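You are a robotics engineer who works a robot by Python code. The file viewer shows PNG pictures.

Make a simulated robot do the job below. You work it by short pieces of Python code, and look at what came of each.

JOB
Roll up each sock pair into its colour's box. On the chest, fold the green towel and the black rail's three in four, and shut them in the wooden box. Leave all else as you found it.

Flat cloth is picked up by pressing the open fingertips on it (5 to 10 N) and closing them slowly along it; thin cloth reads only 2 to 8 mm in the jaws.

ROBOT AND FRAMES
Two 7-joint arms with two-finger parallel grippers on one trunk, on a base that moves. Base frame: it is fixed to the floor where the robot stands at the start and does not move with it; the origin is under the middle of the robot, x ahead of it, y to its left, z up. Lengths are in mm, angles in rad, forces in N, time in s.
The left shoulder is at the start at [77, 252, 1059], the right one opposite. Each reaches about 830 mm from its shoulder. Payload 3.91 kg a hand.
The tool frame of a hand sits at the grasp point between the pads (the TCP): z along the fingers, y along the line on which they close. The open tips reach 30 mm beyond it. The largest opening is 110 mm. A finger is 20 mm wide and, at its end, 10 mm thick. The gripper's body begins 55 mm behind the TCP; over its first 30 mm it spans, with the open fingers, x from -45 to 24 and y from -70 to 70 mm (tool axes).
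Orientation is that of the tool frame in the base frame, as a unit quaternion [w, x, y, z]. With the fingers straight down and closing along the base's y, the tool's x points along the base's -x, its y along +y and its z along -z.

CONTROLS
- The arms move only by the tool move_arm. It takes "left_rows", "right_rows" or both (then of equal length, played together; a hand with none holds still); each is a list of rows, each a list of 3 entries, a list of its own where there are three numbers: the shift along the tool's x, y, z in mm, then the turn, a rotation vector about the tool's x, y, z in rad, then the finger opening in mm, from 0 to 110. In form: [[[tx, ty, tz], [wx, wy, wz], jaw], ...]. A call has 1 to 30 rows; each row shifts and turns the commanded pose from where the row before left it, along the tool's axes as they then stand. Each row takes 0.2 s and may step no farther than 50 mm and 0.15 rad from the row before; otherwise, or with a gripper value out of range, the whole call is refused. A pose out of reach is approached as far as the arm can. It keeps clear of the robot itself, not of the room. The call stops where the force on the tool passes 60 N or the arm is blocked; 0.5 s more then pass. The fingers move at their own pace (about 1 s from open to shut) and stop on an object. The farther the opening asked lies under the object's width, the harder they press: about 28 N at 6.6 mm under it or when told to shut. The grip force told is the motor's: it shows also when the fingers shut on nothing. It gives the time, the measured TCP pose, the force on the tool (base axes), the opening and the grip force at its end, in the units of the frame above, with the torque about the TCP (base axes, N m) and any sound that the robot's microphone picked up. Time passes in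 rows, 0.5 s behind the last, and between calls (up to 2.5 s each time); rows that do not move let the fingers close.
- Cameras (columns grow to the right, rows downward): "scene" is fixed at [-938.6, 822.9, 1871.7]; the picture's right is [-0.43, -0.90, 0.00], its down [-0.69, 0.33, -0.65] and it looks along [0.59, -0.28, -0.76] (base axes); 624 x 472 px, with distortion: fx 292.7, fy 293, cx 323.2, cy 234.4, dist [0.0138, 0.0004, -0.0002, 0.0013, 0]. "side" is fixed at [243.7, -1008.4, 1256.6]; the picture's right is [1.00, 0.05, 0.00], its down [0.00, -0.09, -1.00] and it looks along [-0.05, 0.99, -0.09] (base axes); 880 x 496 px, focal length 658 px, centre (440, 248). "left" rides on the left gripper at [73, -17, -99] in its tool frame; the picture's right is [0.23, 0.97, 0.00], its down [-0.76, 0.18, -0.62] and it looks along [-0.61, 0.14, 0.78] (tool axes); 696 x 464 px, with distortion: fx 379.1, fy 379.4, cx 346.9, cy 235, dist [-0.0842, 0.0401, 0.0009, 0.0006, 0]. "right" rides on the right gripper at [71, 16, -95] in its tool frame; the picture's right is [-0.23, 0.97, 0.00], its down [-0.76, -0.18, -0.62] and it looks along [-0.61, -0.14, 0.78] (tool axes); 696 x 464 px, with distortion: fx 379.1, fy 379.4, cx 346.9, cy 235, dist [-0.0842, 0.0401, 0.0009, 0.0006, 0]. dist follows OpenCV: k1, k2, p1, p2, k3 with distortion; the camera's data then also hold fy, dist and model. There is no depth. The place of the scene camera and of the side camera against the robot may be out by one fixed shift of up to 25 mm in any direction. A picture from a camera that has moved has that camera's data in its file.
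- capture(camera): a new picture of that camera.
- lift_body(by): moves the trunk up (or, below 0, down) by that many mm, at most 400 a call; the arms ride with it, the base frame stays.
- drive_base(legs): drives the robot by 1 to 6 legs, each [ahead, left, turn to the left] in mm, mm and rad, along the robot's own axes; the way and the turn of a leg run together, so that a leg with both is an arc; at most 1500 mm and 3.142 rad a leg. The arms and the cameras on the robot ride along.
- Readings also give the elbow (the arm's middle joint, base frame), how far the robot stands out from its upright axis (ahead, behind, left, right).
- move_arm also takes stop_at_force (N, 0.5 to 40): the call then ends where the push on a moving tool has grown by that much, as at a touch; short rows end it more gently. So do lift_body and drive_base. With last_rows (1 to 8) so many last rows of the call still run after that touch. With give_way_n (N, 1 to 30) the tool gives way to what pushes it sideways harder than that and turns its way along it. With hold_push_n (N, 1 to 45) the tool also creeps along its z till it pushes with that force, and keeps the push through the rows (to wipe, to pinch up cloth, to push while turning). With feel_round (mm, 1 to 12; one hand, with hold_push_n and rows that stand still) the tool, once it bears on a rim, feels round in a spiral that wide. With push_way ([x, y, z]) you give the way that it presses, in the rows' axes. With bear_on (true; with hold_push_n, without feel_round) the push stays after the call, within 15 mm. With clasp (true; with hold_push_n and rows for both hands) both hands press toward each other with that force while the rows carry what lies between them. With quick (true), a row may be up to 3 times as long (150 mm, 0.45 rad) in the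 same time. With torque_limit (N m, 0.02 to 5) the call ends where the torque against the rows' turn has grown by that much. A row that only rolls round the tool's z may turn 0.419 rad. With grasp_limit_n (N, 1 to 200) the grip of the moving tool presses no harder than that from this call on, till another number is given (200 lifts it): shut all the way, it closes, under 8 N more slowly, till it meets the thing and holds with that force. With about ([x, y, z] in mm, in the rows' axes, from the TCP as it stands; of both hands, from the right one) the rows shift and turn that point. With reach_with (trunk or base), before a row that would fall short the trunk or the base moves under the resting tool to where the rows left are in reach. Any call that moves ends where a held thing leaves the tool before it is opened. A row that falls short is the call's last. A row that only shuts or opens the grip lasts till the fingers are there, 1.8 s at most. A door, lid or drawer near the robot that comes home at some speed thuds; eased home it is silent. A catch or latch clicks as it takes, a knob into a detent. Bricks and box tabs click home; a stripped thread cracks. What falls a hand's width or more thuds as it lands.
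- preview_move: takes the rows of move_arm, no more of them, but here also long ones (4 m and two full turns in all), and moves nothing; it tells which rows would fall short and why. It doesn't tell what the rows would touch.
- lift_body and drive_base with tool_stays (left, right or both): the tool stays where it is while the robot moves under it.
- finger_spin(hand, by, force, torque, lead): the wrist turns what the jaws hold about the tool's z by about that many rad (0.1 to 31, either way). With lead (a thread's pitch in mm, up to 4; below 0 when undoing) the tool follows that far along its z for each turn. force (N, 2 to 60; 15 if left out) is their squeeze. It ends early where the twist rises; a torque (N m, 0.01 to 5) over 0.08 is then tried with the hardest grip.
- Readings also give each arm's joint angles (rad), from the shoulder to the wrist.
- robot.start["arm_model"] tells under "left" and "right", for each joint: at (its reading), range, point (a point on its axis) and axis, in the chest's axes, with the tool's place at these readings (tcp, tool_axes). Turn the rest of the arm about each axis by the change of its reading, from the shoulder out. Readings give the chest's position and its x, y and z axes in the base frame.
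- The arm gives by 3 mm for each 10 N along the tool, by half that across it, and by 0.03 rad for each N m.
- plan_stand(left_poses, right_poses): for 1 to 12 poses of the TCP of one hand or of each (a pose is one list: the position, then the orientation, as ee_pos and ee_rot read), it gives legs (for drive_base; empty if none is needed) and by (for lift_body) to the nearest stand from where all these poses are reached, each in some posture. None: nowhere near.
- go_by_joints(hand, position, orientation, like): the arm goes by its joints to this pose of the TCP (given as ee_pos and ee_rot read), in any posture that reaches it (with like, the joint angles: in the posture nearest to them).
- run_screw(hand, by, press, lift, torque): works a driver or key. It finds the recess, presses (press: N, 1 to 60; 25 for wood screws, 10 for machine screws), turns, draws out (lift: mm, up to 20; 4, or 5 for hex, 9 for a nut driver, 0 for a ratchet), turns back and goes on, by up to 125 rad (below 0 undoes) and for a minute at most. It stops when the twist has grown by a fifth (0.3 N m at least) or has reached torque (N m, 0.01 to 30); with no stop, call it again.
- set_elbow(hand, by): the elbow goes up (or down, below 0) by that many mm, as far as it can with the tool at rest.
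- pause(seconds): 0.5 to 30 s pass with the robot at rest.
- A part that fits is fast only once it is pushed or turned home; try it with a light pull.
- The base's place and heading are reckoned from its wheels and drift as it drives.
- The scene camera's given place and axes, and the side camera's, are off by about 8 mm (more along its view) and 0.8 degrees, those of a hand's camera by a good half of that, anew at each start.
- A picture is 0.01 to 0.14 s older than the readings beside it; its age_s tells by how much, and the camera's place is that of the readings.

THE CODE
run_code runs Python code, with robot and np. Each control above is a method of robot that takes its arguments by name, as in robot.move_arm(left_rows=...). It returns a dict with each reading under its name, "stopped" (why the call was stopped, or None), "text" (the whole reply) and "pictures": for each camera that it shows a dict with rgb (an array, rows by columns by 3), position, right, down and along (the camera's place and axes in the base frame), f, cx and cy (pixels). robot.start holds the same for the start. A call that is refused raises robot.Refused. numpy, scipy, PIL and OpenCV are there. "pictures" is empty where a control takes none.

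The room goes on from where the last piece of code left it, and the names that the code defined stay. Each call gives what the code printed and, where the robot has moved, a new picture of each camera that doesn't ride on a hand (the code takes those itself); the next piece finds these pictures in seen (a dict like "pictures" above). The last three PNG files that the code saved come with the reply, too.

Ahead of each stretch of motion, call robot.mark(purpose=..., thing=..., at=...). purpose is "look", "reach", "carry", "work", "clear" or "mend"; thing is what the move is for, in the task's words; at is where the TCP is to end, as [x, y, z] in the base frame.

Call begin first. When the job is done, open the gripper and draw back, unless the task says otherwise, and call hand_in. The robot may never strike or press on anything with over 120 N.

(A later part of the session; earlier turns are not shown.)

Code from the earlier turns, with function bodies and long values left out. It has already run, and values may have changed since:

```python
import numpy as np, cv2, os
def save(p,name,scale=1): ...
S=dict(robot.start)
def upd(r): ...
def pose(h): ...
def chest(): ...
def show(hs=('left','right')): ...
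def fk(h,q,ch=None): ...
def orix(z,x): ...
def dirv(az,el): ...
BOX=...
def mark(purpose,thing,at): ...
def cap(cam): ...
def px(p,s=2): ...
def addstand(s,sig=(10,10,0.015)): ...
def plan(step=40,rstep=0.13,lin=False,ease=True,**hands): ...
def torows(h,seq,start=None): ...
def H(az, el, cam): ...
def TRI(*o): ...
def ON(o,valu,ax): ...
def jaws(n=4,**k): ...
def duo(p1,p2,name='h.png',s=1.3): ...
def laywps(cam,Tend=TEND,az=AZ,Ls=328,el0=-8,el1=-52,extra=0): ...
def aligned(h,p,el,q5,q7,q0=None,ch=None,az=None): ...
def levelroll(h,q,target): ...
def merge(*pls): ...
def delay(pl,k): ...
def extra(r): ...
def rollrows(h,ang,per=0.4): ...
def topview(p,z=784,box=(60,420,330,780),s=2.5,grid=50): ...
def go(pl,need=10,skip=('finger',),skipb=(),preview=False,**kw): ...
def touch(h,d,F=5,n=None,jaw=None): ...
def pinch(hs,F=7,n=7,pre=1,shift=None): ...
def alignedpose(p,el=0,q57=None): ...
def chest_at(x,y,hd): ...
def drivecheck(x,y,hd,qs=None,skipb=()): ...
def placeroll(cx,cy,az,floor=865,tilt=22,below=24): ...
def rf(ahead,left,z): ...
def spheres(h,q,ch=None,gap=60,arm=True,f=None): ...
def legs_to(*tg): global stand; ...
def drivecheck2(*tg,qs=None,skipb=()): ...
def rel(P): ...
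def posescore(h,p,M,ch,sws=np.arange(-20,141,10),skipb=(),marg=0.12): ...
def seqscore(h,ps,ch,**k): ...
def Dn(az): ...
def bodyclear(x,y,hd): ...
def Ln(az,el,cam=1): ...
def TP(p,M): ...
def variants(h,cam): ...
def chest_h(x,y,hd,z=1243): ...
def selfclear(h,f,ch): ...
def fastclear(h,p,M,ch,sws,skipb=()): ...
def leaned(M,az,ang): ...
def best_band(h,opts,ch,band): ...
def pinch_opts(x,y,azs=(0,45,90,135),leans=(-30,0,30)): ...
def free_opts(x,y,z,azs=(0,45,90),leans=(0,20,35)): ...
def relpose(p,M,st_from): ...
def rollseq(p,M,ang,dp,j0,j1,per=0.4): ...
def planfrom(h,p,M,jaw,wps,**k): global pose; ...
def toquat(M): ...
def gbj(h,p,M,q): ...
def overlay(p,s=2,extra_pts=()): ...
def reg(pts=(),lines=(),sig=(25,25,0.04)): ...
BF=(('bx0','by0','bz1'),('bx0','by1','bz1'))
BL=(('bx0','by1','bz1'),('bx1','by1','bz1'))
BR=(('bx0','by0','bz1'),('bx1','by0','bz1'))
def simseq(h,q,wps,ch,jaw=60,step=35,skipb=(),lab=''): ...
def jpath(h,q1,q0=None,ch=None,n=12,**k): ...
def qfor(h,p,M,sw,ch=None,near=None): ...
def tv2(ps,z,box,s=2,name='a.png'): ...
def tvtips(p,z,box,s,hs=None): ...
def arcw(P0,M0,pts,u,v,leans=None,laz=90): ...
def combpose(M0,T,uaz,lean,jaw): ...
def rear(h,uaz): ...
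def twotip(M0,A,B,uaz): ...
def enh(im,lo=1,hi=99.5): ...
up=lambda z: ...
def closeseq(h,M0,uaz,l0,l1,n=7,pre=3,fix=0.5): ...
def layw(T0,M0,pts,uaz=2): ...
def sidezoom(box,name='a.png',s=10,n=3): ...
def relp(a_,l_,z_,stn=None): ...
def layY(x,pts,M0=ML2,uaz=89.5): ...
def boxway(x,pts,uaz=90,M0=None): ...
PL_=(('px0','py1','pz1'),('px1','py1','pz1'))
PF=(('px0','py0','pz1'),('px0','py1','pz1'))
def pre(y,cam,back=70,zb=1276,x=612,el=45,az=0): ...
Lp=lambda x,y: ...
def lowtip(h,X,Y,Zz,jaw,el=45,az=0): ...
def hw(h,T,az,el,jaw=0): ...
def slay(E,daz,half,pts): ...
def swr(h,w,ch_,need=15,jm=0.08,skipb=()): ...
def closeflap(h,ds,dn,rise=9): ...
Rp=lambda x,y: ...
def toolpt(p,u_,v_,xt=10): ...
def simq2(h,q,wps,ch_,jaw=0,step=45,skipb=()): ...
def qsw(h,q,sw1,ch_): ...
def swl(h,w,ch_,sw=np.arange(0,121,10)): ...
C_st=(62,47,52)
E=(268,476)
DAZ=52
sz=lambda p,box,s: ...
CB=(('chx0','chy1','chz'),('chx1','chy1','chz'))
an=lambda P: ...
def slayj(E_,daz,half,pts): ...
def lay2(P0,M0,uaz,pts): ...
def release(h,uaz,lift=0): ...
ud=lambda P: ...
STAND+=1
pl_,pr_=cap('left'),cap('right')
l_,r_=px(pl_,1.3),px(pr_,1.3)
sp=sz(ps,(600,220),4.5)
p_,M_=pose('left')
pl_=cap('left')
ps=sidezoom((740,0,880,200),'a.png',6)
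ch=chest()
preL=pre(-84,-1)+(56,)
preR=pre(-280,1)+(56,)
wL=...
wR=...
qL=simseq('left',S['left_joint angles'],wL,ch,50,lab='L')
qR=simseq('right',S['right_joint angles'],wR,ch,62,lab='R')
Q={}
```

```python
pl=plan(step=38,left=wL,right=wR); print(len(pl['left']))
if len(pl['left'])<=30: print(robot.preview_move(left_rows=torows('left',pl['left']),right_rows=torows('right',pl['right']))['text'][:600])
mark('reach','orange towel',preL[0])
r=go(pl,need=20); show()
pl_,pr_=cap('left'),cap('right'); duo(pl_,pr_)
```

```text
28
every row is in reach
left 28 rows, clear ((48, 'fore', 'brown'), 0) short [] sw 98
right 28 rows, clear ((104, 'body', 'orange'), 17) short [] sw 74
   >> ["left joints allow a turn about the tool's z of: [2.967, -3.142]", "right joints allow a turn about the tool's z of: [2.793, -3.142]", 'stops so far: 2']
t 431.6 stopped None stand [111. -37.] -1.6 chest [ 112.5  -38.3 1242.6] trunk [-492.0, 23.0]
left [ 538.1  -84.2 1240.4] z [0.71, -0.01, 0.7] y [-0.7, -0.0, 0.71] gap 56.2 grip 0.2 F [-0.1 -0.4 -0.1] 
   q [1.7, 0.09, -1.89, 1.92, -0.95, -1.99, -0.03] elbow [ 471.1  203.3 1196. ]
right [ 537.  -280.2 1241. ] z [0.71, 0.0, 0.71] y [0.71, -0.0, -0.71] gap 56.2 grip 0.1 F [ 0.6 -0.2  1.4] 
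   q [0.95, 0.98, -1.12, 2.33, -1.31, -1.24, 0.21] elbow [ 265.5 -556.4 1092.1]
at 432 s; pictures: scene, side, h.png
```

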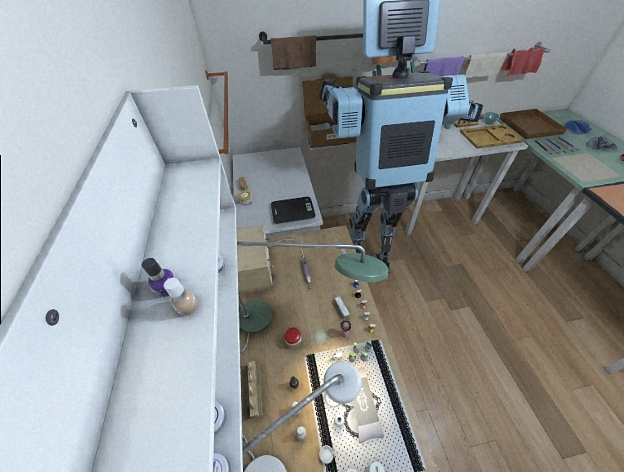

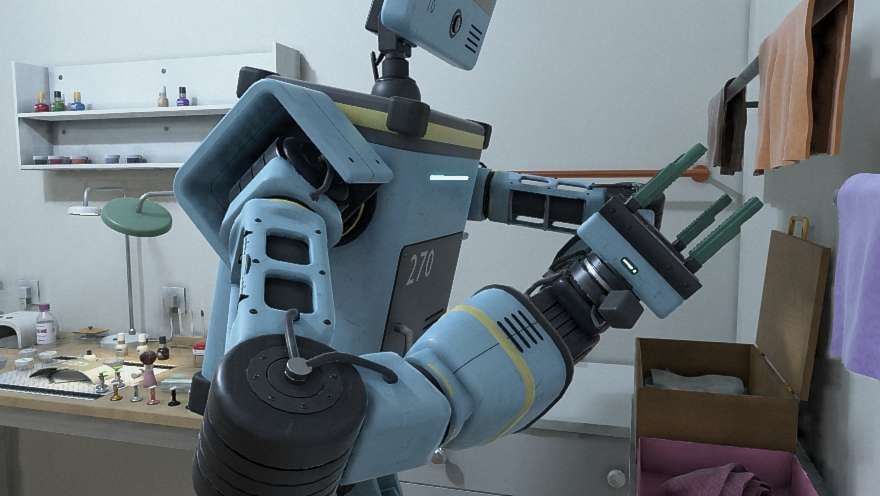

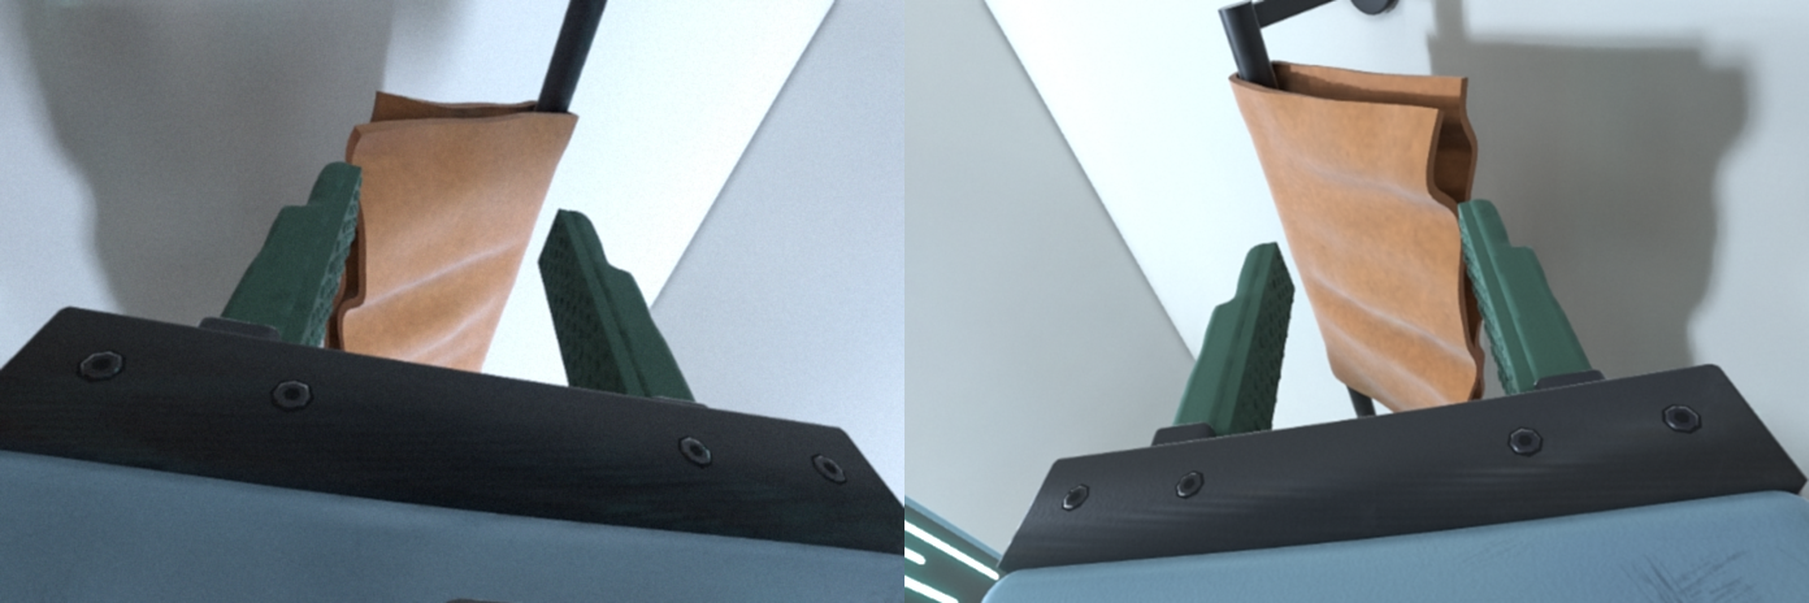

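```python
a=enh(pl_['rgb'][40:300,220:480]); b=enh(pr_['rgb'][0:330,230:490])[10:330][:260+60]
A=cv2.resize(a,None,fx=3.4,fy=3.4,interpolation=cv2.INTER_CUBIC); save(A,'h.png')
Bm=cv2.resize(enh(pr_['rgb'][0:330,230:490]),None,fx=3.4,fy=3.4,interpolation=cv2.INTER_CUBIC); save(Bm,'h2.png')
ps=sidezoom((680,90,860,240),'a.png',6)
```

```text
at 432 s; pictures: h.png, h2.png, a.png
```

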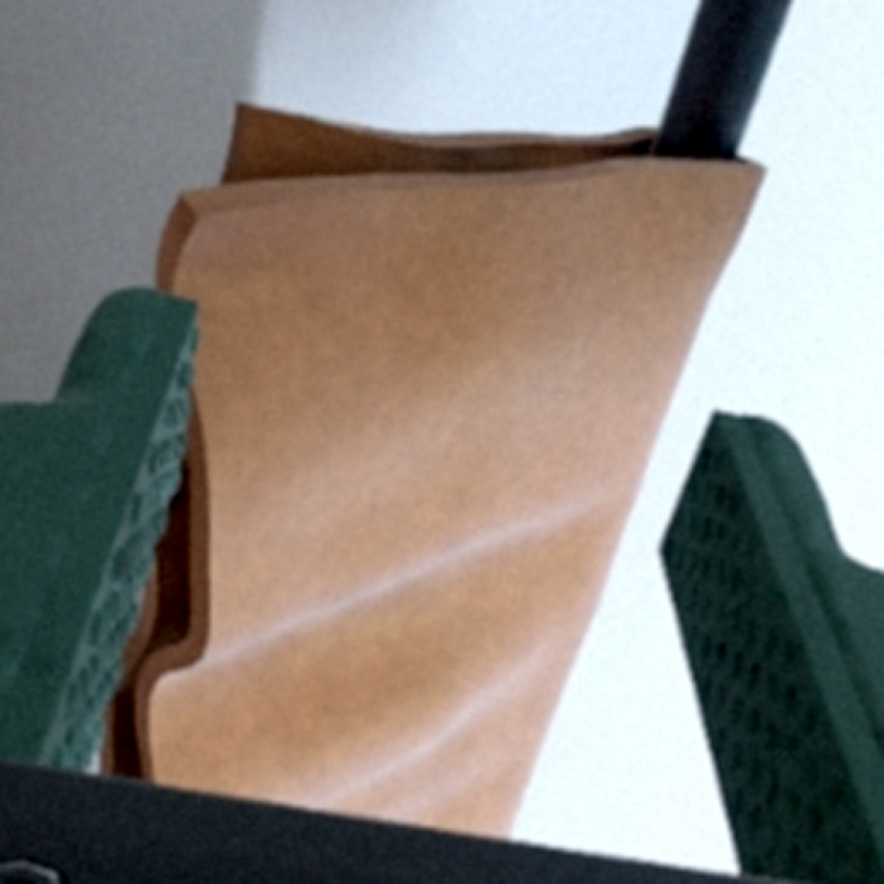

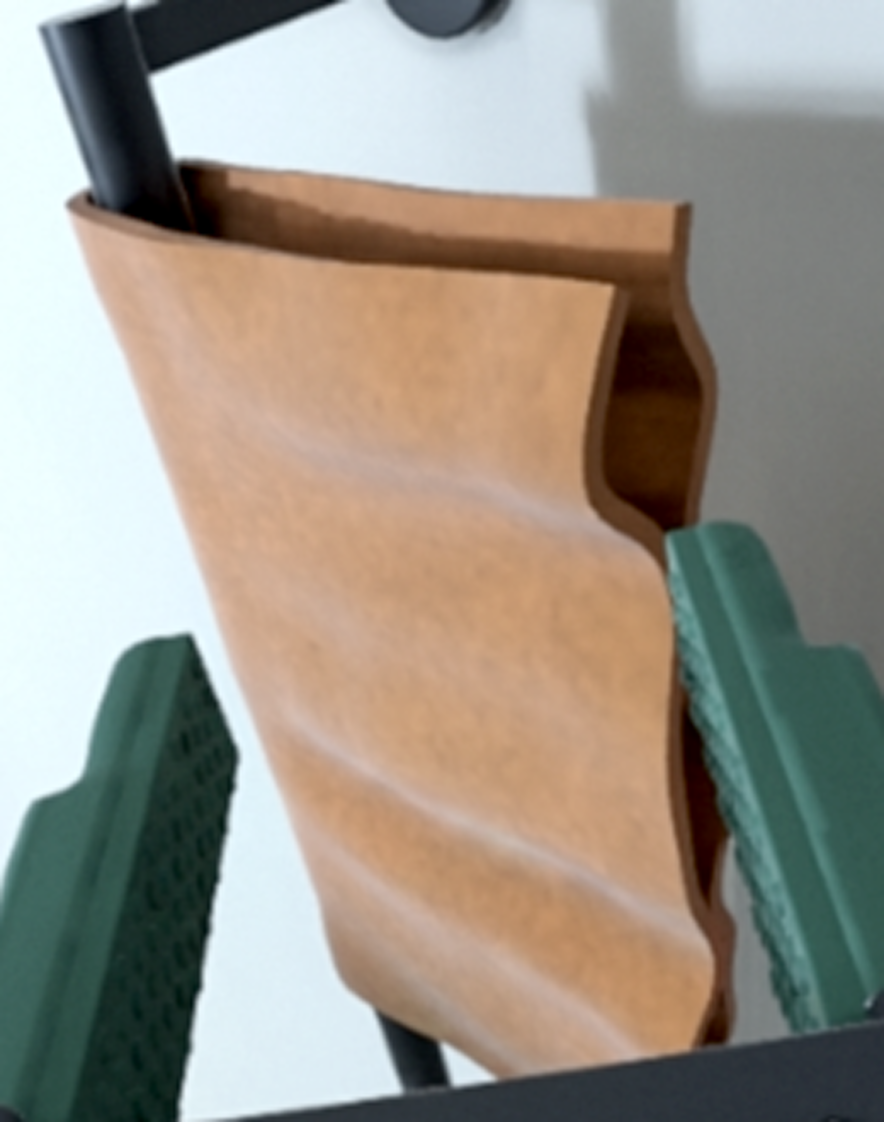

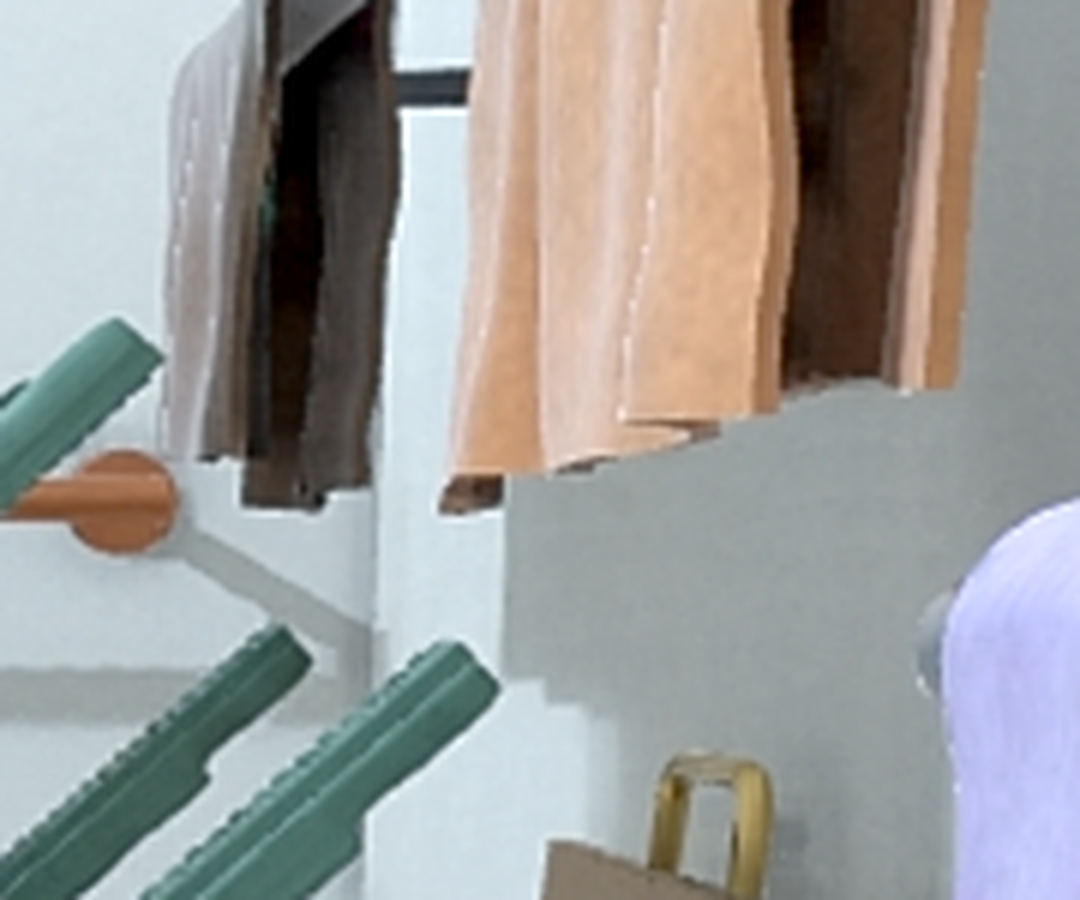

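```python
sp=sz(ps,(680,90),6); Lp=sz(pl_,(220,40),3.4); Rp=sz(pr_,(230,0),3.4)
def lowc(h):
    p,M=pose(h); n=dirv(np.degrees(np.arctan2(M[1,2],M[0,2])),np.degrees(np.arcsin(M[2,2]))+90); return p+30*M[:,2]-n*S[h+'_finger_gap']/2
for h,q_ in (('right',(455,640)),('left',(280,622))):
    c=lowc(h); print(h,c,ON(sp(*q_),c[1]-10,1))
print('R front',TRI(Rp(620,288),sp(768,412)),'R back',TRI(Rp(683,204),sp(942,390)))
print('L front',TRI(Lp(188,197),sp(442,512)),'L back',TRI(Lp(238,103),sp(500,480)))
for zz in (1272,1280):
    print(zz,'R front',[ON(Rp(*q_),zz,2)[:2].round().tolist() for q_ in [(620,288),(603,370),(592,470),(610,510),(655,540),(675,620),(672,760),(695,900),(722,970),(705,1035)]])
    print(zz,'R back',[ON(Rp(*q_),zz,2)[:2].round().tolist() for q_ in [(683,204),(680,290),(708,380),(695,500),(725,850),(720,905),(733,990)]])
for zz in (1262,1270):
    print(zz,'L front',[ON(Lp(*q_),zz,2)[:2].round().tolist() for q_ in [(188,197),(168,270),(195,420),(200,540),(200,645),(150,675),(143,760)]])
    print(zz,'L back',[ON(Lp(*q_),zz+6,2)[:2].round().tolist() for q_ in [(238,103),(225,175),(150,600),(112,720)]])
```

```text
right [ 578.  -280.1 1242.4] [ 578.4 -290.1 1238.2]
left [ 579.2  -84.5 1241.6] [ 579.5  -94.5 1237.8]
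R front (array([ 613.2, -304.1, 1271.2]), array([1.8, 1.8])) R back (array([ 633. , -308.5, 1274.1]), array([2.2, 2.2]))
L front (array([ 608.8,  -78. , 1260. ]), array([1.6, 1.6])) L back (array([ 617.9,  -69.4, 1269. ]), array([5.2, 5.2]))
1272 R front [[611.0, -304.0], [606.0, -295.0], [600.0, -282.0], [603.0, -275.0], [611.0, -265.0], [614.0, -249.0], [608.0, -224.0], [610.0, -190.0], [615.0, -165.0], [607.0, -153.0]]
1272 R back [[627.0, -310.0], [624.0, -299.0], [628.0, -284.0], [622.0, -267.0], [620.0, -194.0], [616.0, -183.0], [618.0, -157.0]]
1280 R front [[621.0, -300.0], [614.0, -290.0], [609.0, -277.0], [611.0, -269.0], [621.0, -258.0], [623.0, -242.0], [617.0, -215.0], [619.0, -178.0], [624.0, -152.0], [616.0, -138.0]]
1280 R back [[637.0, -306.0], [634.0, -294.0], [639.0, -278.0], [632.0, -260.0], [630.0, -183.0], [626.0, -170.0], [627.0, -142.0]]
1262 L front [[609.0, -78.0], [611.0, -89.0], [602.0, -107.0], [597.0, -124.0], [594.0, -141.0], [605.0, -155.0], [604.0, -174.0]]
1262 L back [[609.0, -67.0], [609.0, -76.0], [614.0, -149.0], [621.0, -181.0]]
1270 L front [[619.0, -83.0], [621.0, -95.0], [611.0, -114.0], [606.0, -132.0], [603.0, -151.0], [614.0, -166.0], [614.0, -186.0]]
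1270 L back [[618.0, -70.0], [619.0, -80.0], [624.0, -158.0], [631.0, -193.0]]
at 432 s; pictures: none, as the robot has not moved
```

```python
wL=[lowtip('left',600,-132,1254,50),lowtip('left',612,-135,1270,48),lowtip('left',619,-135,1282,48),lowtip('left',628,-131,1286,50),lowtip('left',638,-104,1287,50)]
wR=[lowtip('right',598,-282,1256,52),lowtip('right',610,-282,1266,50),lowtip('right',617,-282,1278,50),lowtip('right',624,-282,1288,50),lowtip('right',631,-282,1295,50)]
mark('reach','orange towel',wL[-1][0])
r=go(plan(step=12,left=wL,right=wR),skipb=('orange',)); show()
pl_,pr_=cap('left'),cap('right'); save(np.hstack([enh(pl_['rgb'][20:330,200:520]),enh(pr_['rgb'][20:330,200:520])]),'h.png',2.8)
ps=sidezoom((680,90,860,240),'a.png',6)
```

```text
left 12 rows, clear ((85, 'upper', 'brown'), 11) short [] sw 97
right 12 rows, clear ((77, 'cam', 'prail'), 11) short [] sw 71
   >> ["left joints allow a turn about the tool's z of: [3.316, -3.142]", "right joints allow a turn about the tool's z of: [5.411, -3.316]", 'stops so far: 2']
t 434.4 stopped None stand [111. -37.] -1.6 chest [ 111.5  -38.4 1243.4] trunk [-492.0, 23.0]
left [ 599.7 -102.8 1283.8] z [0.7, 0.0, 0.71] y [-0.71, -0.0, 0.7] gap 50.3 grip 0.1 F [-0.2 -0.3 -0.1] 
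   q [1.55, 0.09, -1.59, 1.72, -1.04, -1.64, -0.05] elbow [ 462.2  205.2 1157.9]
right [ 592.6 -282.7 1290.6] z [0.71, -0.0, 0.71] y [0.71, 0.0, -0.71] gap 50.3 grip 0.1 F [ 0.1 -0.4  1.4] 
   q [1.1, 0.91, -1.04, 2.2, -1.14, -1.12, 0.19] elbow [ 300.  -542.6 1107.1]
at 435 s; pictures: scene, side, h.png, a.png
```

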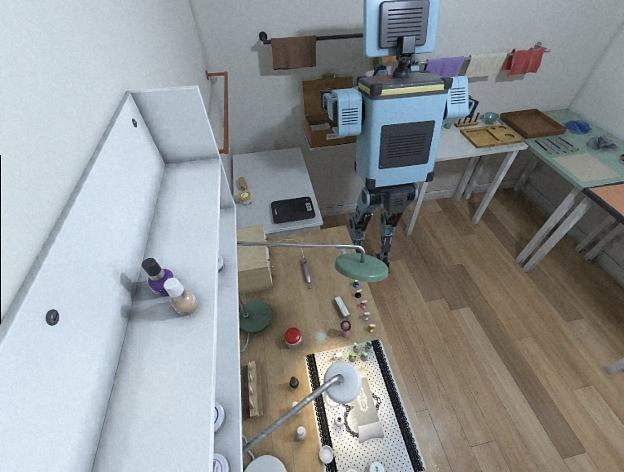

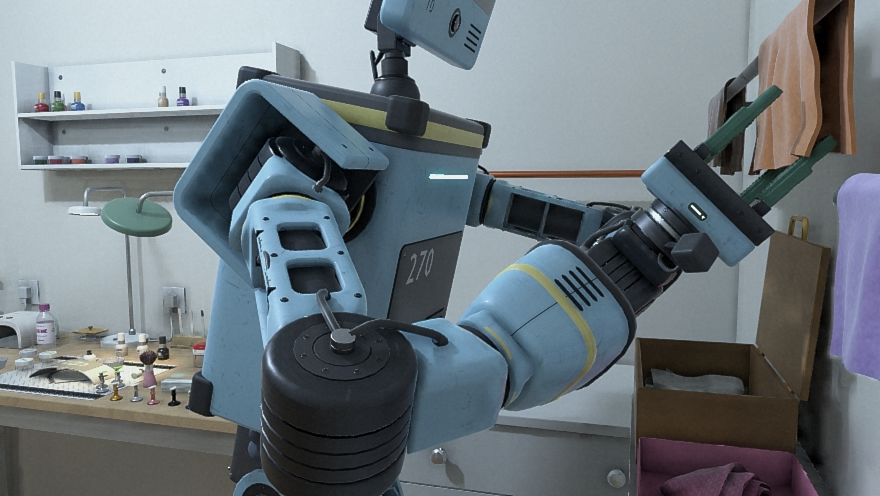

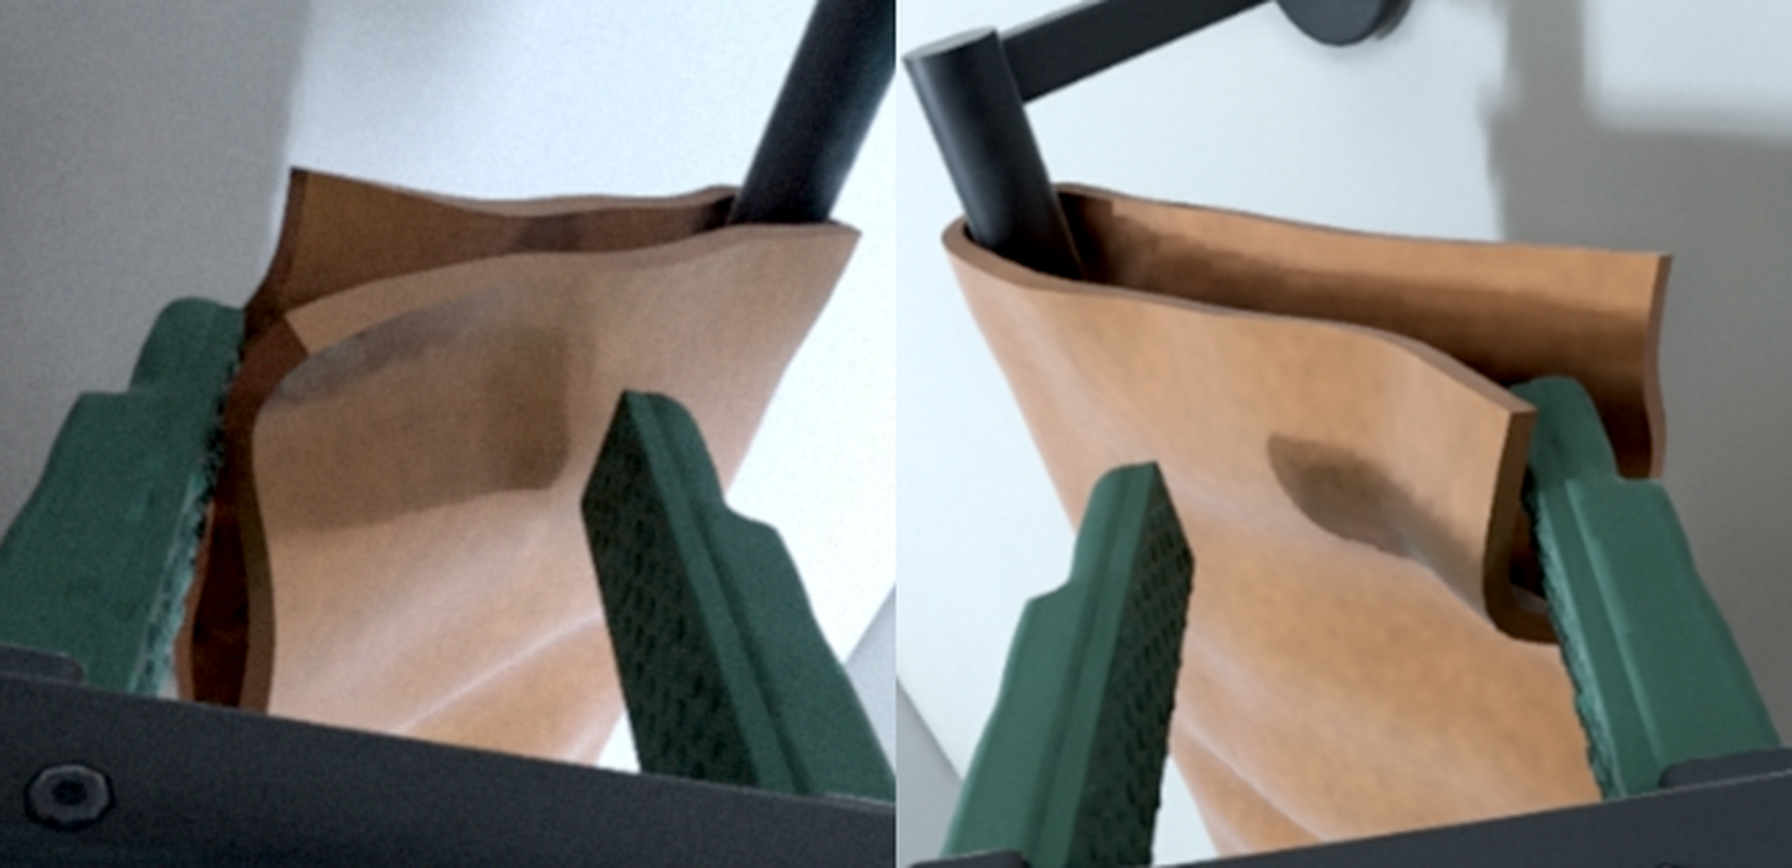

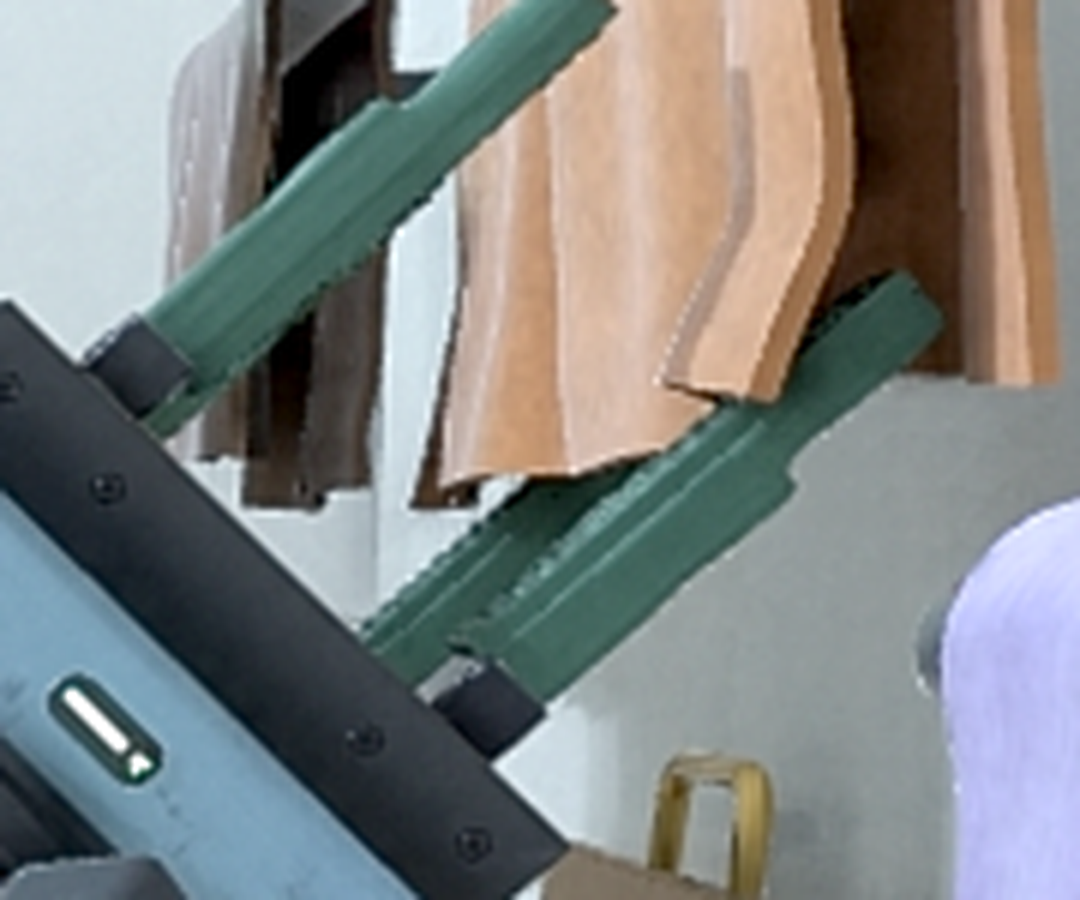

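```python
Lp2=sz(pl_,(200,20),2.8); sp2=sz(ps,(680,90),6)
print('back corner',TRI(Lp(238,103),Lp2(295,168)),'front',TRI(Lp(188,197),Lp2(290,320)),TRI(Lp2(297,335),sp2(415,508)))
for zz in (1275,1285,1295):
    print(zz,'back',[ON(Lp2(*q_),zz,2)[:2].round().tolist() for q_ in [(295,168),(285,240),(268,290),(248,320),(203,540),(188,620),(183,690)]])
print('front',[ON(Lp2(*q_),1265,2)[:2].round().tolist() for q_ in [(297,335),(258,380),(238,440),(252,560),(258,650),(250,710)]])
print(lowc('left'))
save(enh(pl_['rgb'][60:290,220:360]),'h.png',5)
```

```text
back corner (array([ 657.8,  -84.9, 1309.9]), array([0.2, 0.2])) front (array([ 596.5,  -71.8, 1253. ]), array([1.1, 1.1])) (array([ 604.2,  -77. , 1260.6]), array([1.4, 1.4]))
1275 back [[621.0, -70.0], [621.0, -77.0], [622.0, -83.0], [624.0, -87.0], [627.0, -119.0], [628.0, -133.0], [627.0, -146.0]]
1285 back [[631.0, -74.0], [631.0, -82.0], [633.0, -89.0], [635.0, -94.0], [638.0, -130.0], [639.0, -146.0], [638.0, -160.0]]
1295 back [[642.0, -78.0], [642.0, -87.0], [643.0, -95.0], [646.0, -101.0], [649.0, -141.0], [651.0, -159.0], [650.0, -175.0]]
front [[607.0, -79.0], [611.0, -86.0], [612.0, -93.0], [607.0, -105.0], [604.0, -115.0], [604.0, -124.0]]
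[ 638.7 -102.7 1287.4]
at 435 s; pictures: h.png
```

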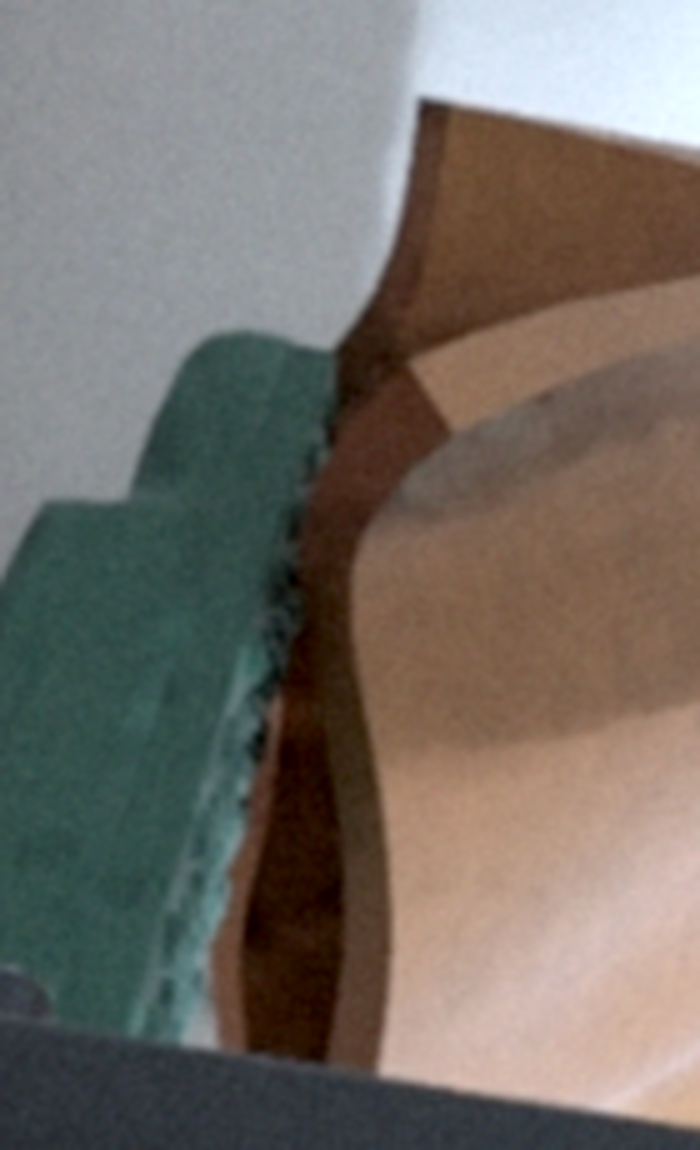

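```python
r=go({'left':closeflap('left',-9,0,rise=9),'right':closeflap('right',0,0,rise=6)},skipb=('orange',)); show()
pl_,pr_=cap('left'),cap('right'); save(np.hstack([enh(pl_['rgb'][20:330,200:520]),enh(pr_['rgb'][20:330,200:520])]),'h.png',2.8)
```

```text
left 8 rows, clear ((104, 'fore', 'wbR'), 6) short [] sw 82
right 8 rows, clear ((68, 'cam', 'prail'), 6) short [] sw 71
   >> ["left joints allow a turn about the tool's z of: [3.316, -3.142]", "right joints allow a turn about the tool's z of: [5.76, -3.316]", 'stops so far: 2']
t 437.3 stopped None stand [111. -37.] -1.6 chest [ 111.5  -38.4 1243.4] trunk [-492.0, 23.0]
left [ 603.3 -104.  1266.8] z [0.7, 0.01, 0.71] y [-0.71, 0.0, 0.7] gap 3.5 grip 10.6 F [-0.1 -0.3  0.1] 
   q [1.52, 0.09, -1.61, 1.68, -1.07, -1.64, -0.02] elbow [ 460.   202.6 1148. ]
right [ 605.1 -282.6 1278.3] z [0.71, -0.0, 0.71] y [0.71, 0.0, -0.71] gap 3.9 grip 8.2 F [ 0.3 -0.2  1.8] 
   q [1.09, 0.88, -1.05, 2.14, -1.19, -1.1, 0.24] elbow [ 302.7 -537.  1101. ]
at 437 s; pictures: scene, side, h.png
```

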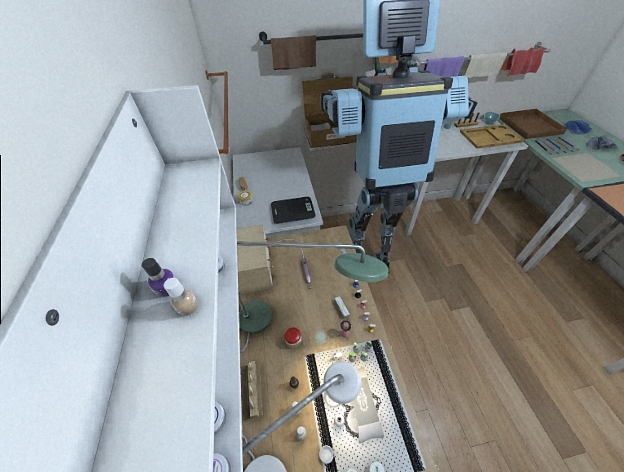

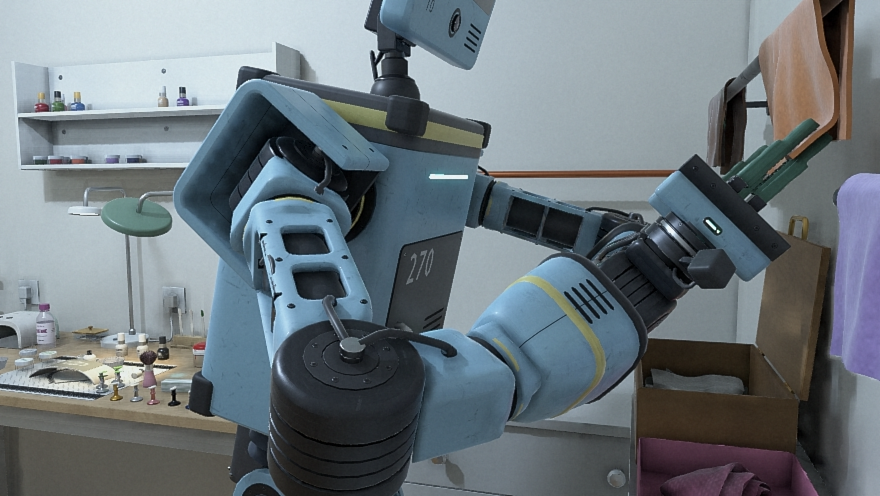

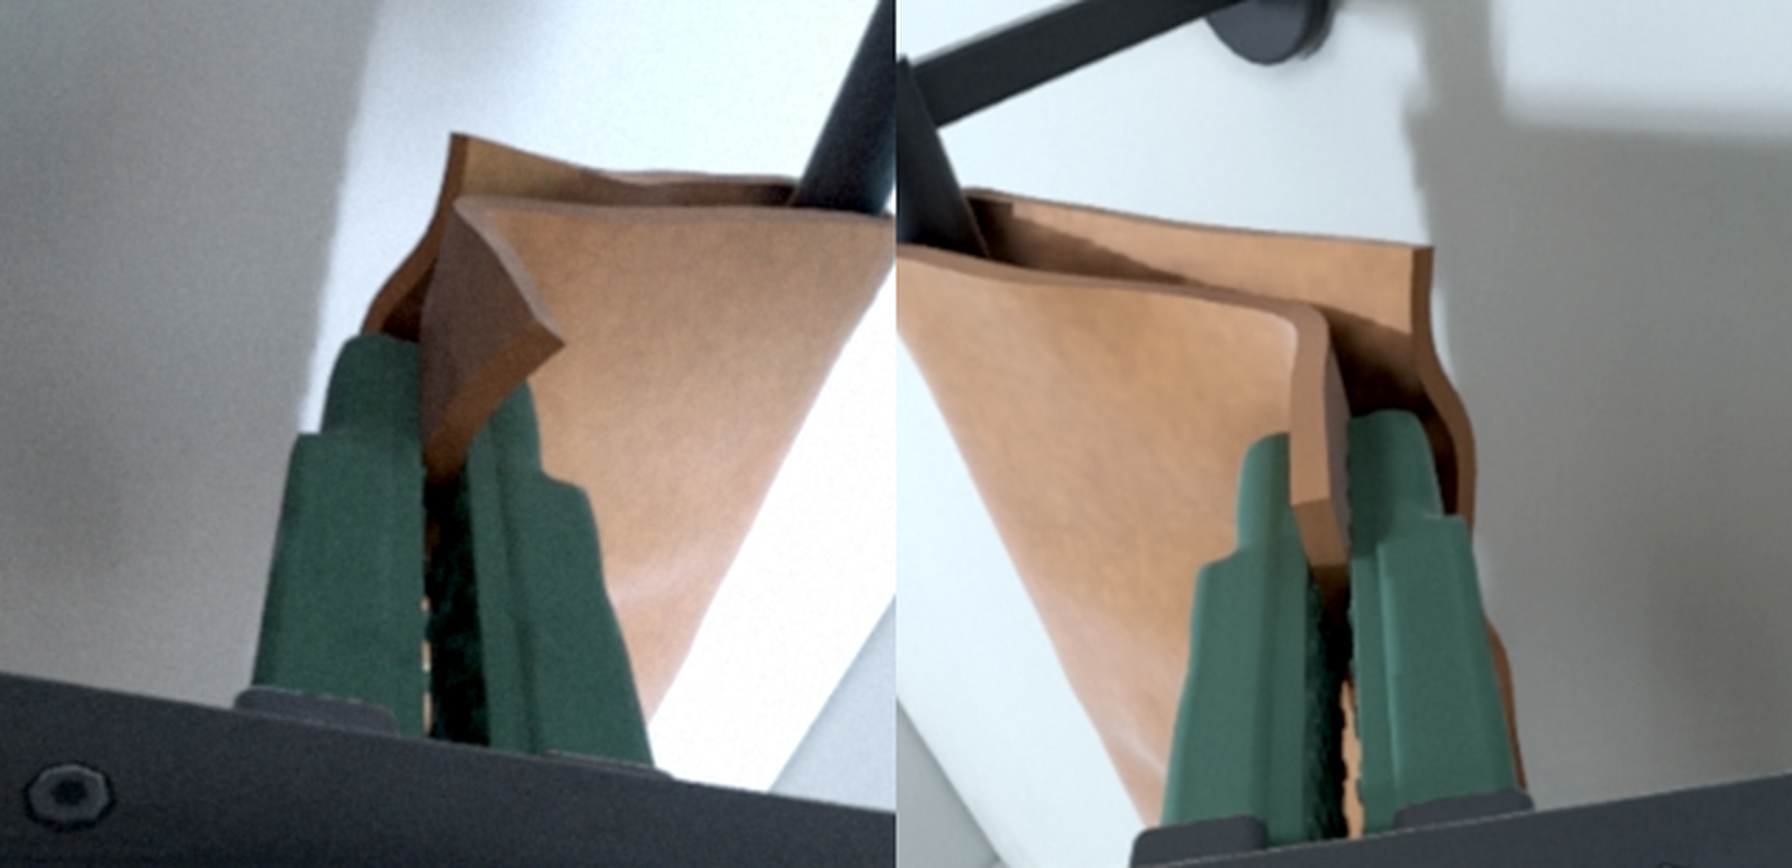

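```python
print('L edge',toolpt(pl_,200+440/2.8,20+470/2.8),'R edge',toolpt(pr_,200+(1328-896)/2.8,20+560/2.8))
wp={'left':[hw('left',[598,-101,1258],0,8)],'right':[hw('right',[598,-286,1258],0,8)]}
Q={h:simseq(h,S[h+'_joint angles'],wp[h],chest(),0,skipb=('orange',),lab='pull') for h in wp}
C_st=(68,44,52)
print(drivecheck2((28,-37,-1.6),C_st,qs=Q,skipb=('orange',)),bodyclear(28,-37,-1.6),bodyclear(48,5,25))
mark('carry','orange towel',[290,473,1150])
r=go(plan(step=25,**wp),skipb=('orange',))
r=extra(upd(robot.drive_base(legs=legs_to((28,-37,-1.6))))); STAND+=1; addstand(STAND); show()
pl_,pr_=cap('left'),cap('right'); duo(pl_,pr_,'h.png',1.3)
```

```text
L edge [10.  -1.1 -3.8] R edge [10.   0.2 -1.8]
    pull left 6 clear ((97, 'upper', 'wbF'), 5) self 43 short [] jm 0.16 minq4 1.74 sw [79, 71, 66] [1.4, 0.0, -1.3, 2.0, -0.5, -1.8, -0.4]
    pull right 6 clear ((76, 'cam', 'prail'), 0) self 122 short [] jm 0.0 minq4 2.2 sw [71, 74, 74] [1.2, 1.0, -1.0, 2.5, -0.2, -1.3, -0.2]
{'left': ((98, 'upper', 'wbF'), 0, 0), 'right': ((31, 'finger', 'brown'), 1, 14)}
31 (116, 'leg', 'ntab') (138, 'leg', 'knobL')
left 6 rows, clear ((97, 'upper', 'wbF'), 5) short [] sw 66
right 6 rows, clear ((75, 'cam', 'prail'), 0) short [] sw 74
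   >> ["left joints allow a turn about the tool's z of: [3.665, -2.269]", "right joints allow a turn about the tool's z of: [4.014, -3.491]", 'stops so far: 2']
   >> ['stops so far: 2']
t 441.1 stopped None stand [ 29. -40.] -1.3 chest [  31.1  -38.6 1243.1] trunk [-491.0, 23.0]
left [ 487.2  -99.8 1253.8] z [0.99, -0.0, 0.14] y [-0.14, -0.0, 0.99] gap 3.5 grip 9.9 F [-0.2 -0.2 -0.2] 
   q [1.45, 0.03, -1.34, 2.01, -0.49, -1.85, -0.4] elbow [ 372.4  185.3 1133.1]
right [ 488.3 -284.9 1253.9] z [0.99, -0.0, 0.14] y [0.14, 0.0, -0.99] gap 3.9 grip 8.7 F [ 0.8 -0.2  1.2] 
   q [1.24, 1.04, -1.0, 2.51, -0.18, -1.33, -0.24] elbow [ 206.8 -568.8 1151. ]
at 442 s; pictures: scene, side, h.png
```

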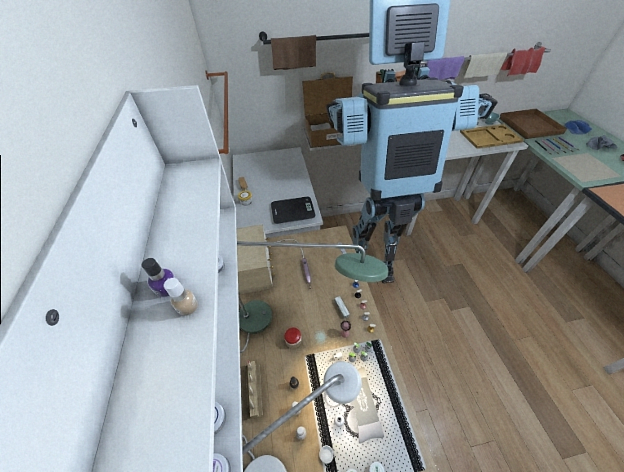

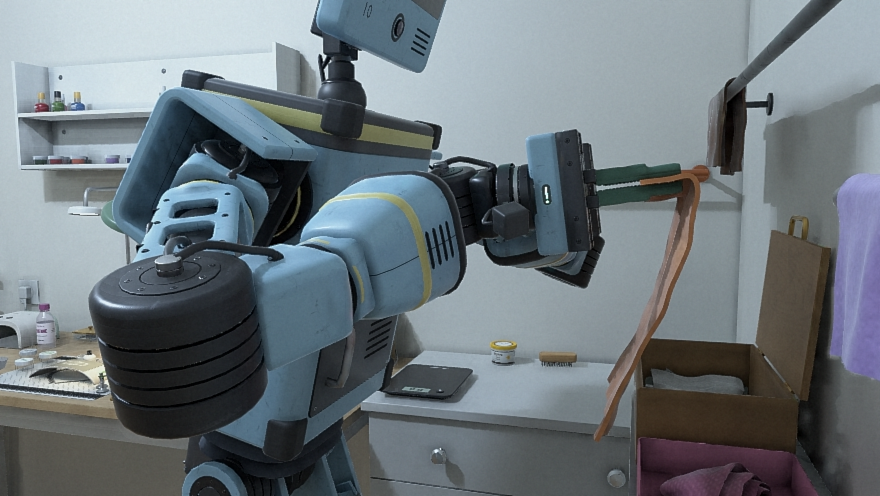

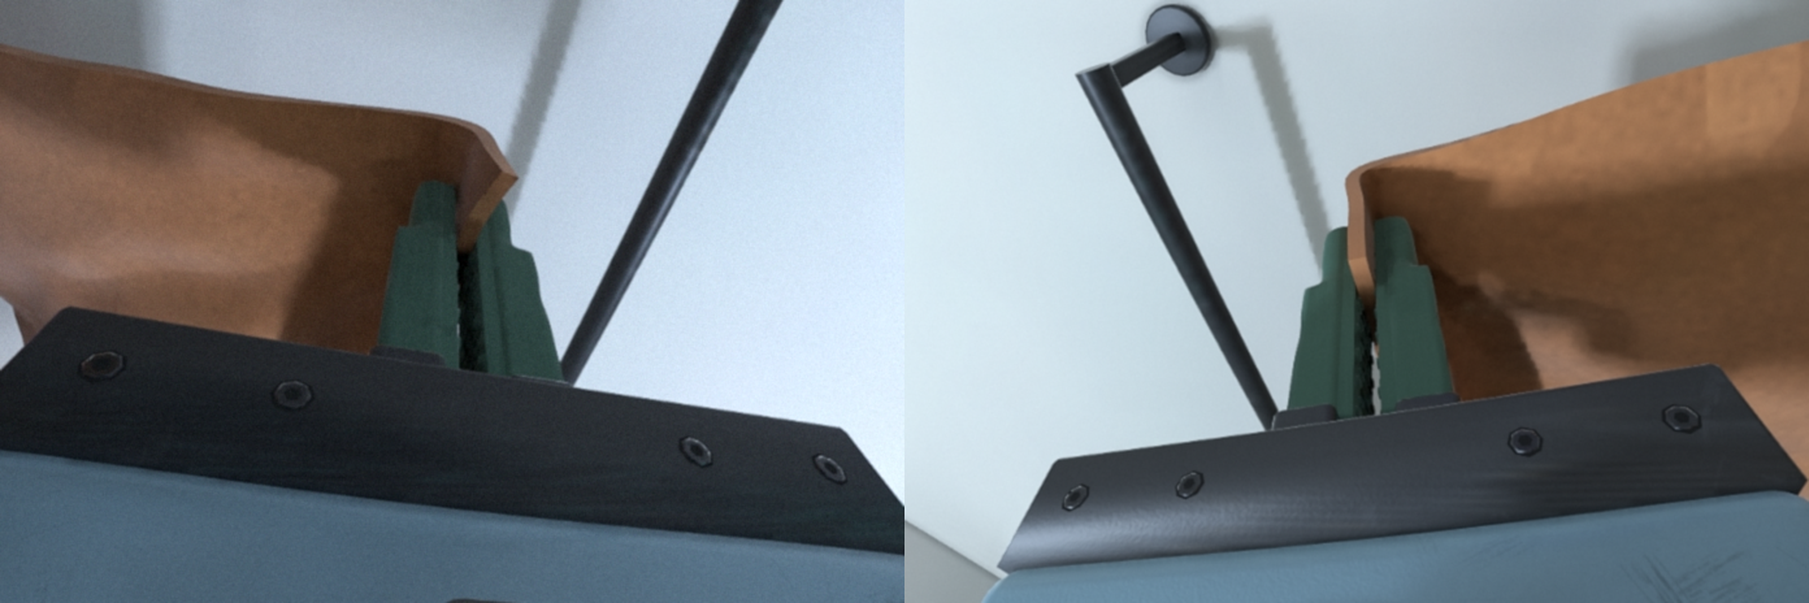

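```python
BOX.pop('orange')
ps=sidezoom((560,140,760,470),'a.png',3,n=1)
print(drivecheck2(C_st))
```

```text
{'left': ((103, 'finger', 'brown'), 0, 9), 'right': ((32, 'finger', 'brown'), 0, 14)}
32
at 445 s; pictures: a.png
```

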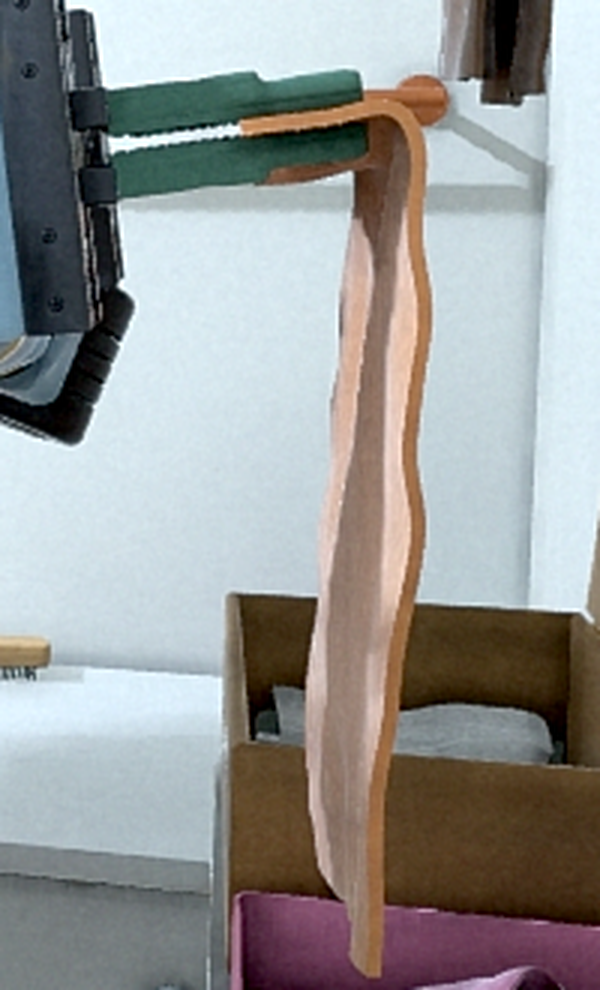

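```python
sp=sz(ps,(560,140),3); zb=ON(sp(370,975),-307,1); print(zb,ON(sp(365,112),-295,1),ON(sp(241,127),-305,1))
if zb[2]>975:
    r=extra(upd(robot.drive_base(legs=legs_to(C_st)))); show()
    W=slay(E,DAZ,92.5,[(25,1130,-28)])
    for h in W: q=simseq(h,S[h+'_joint angles'],W[h],chest(),0,lab='in')
    pl_,pr_=cap('left'),cap('right'); save(np.hstack([overlay(pl_,1.3),overlay(pr_,1.3)]),'h.png')
```

```text
[ 525.4 -307.   996.3] [ 516.9 -295.  1255.2] [ 481.8 -305.  1250.9]
   >> ['stops so far: 2']
t 450.3 stopped None stand [65. 48.] 53.4 chest [  68.4   47.1 1243. ] trunk [-491.0, 23.0]
left [ 380.2  385.  1254.2] z [0.57, 0.81, 0.14] y [-0.08, -0.12, 0.99] gap 3.5 grip 9.3 F [-0.  -0.3 -0.2] 
   q [1.45, 0.03, -1.34, 2.01, -0.49, -1.85, -0.4] elbow [  81.8  456.2 1133.1]
right [ 532.8  280.  1254.3] z [0.57, 0.81, 0.14] y [0.08, 0.11, -0.99] gap 3.9 grip 8.2 F [0.2 0.3 1.3] 
   q [1.24, 1.04, -1.0, 2.51, -0.18, -1.33, -0.24] elbow [ 603.8 -113.1 1152. ]
    in left 9 clear ((143, 'upper', 'drawers'), 7) self 49 short [] jm 0.09 minq4 2.07 sw [66, 60, 60] [1.1, 0.7, -0.9, 2.4, 0.3, -1.7, -0.5]
    in right 9 clear ((34, 'upper', 'lid'), 2) self 55 short [] jm 0.0 minq4 2.08 sw [72, 64, 58] [1.3, 0.1, -1.2, 2.1, 0.1, -2.0, -0.4]
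at 451 s; pictures: scene, side, h.png
```

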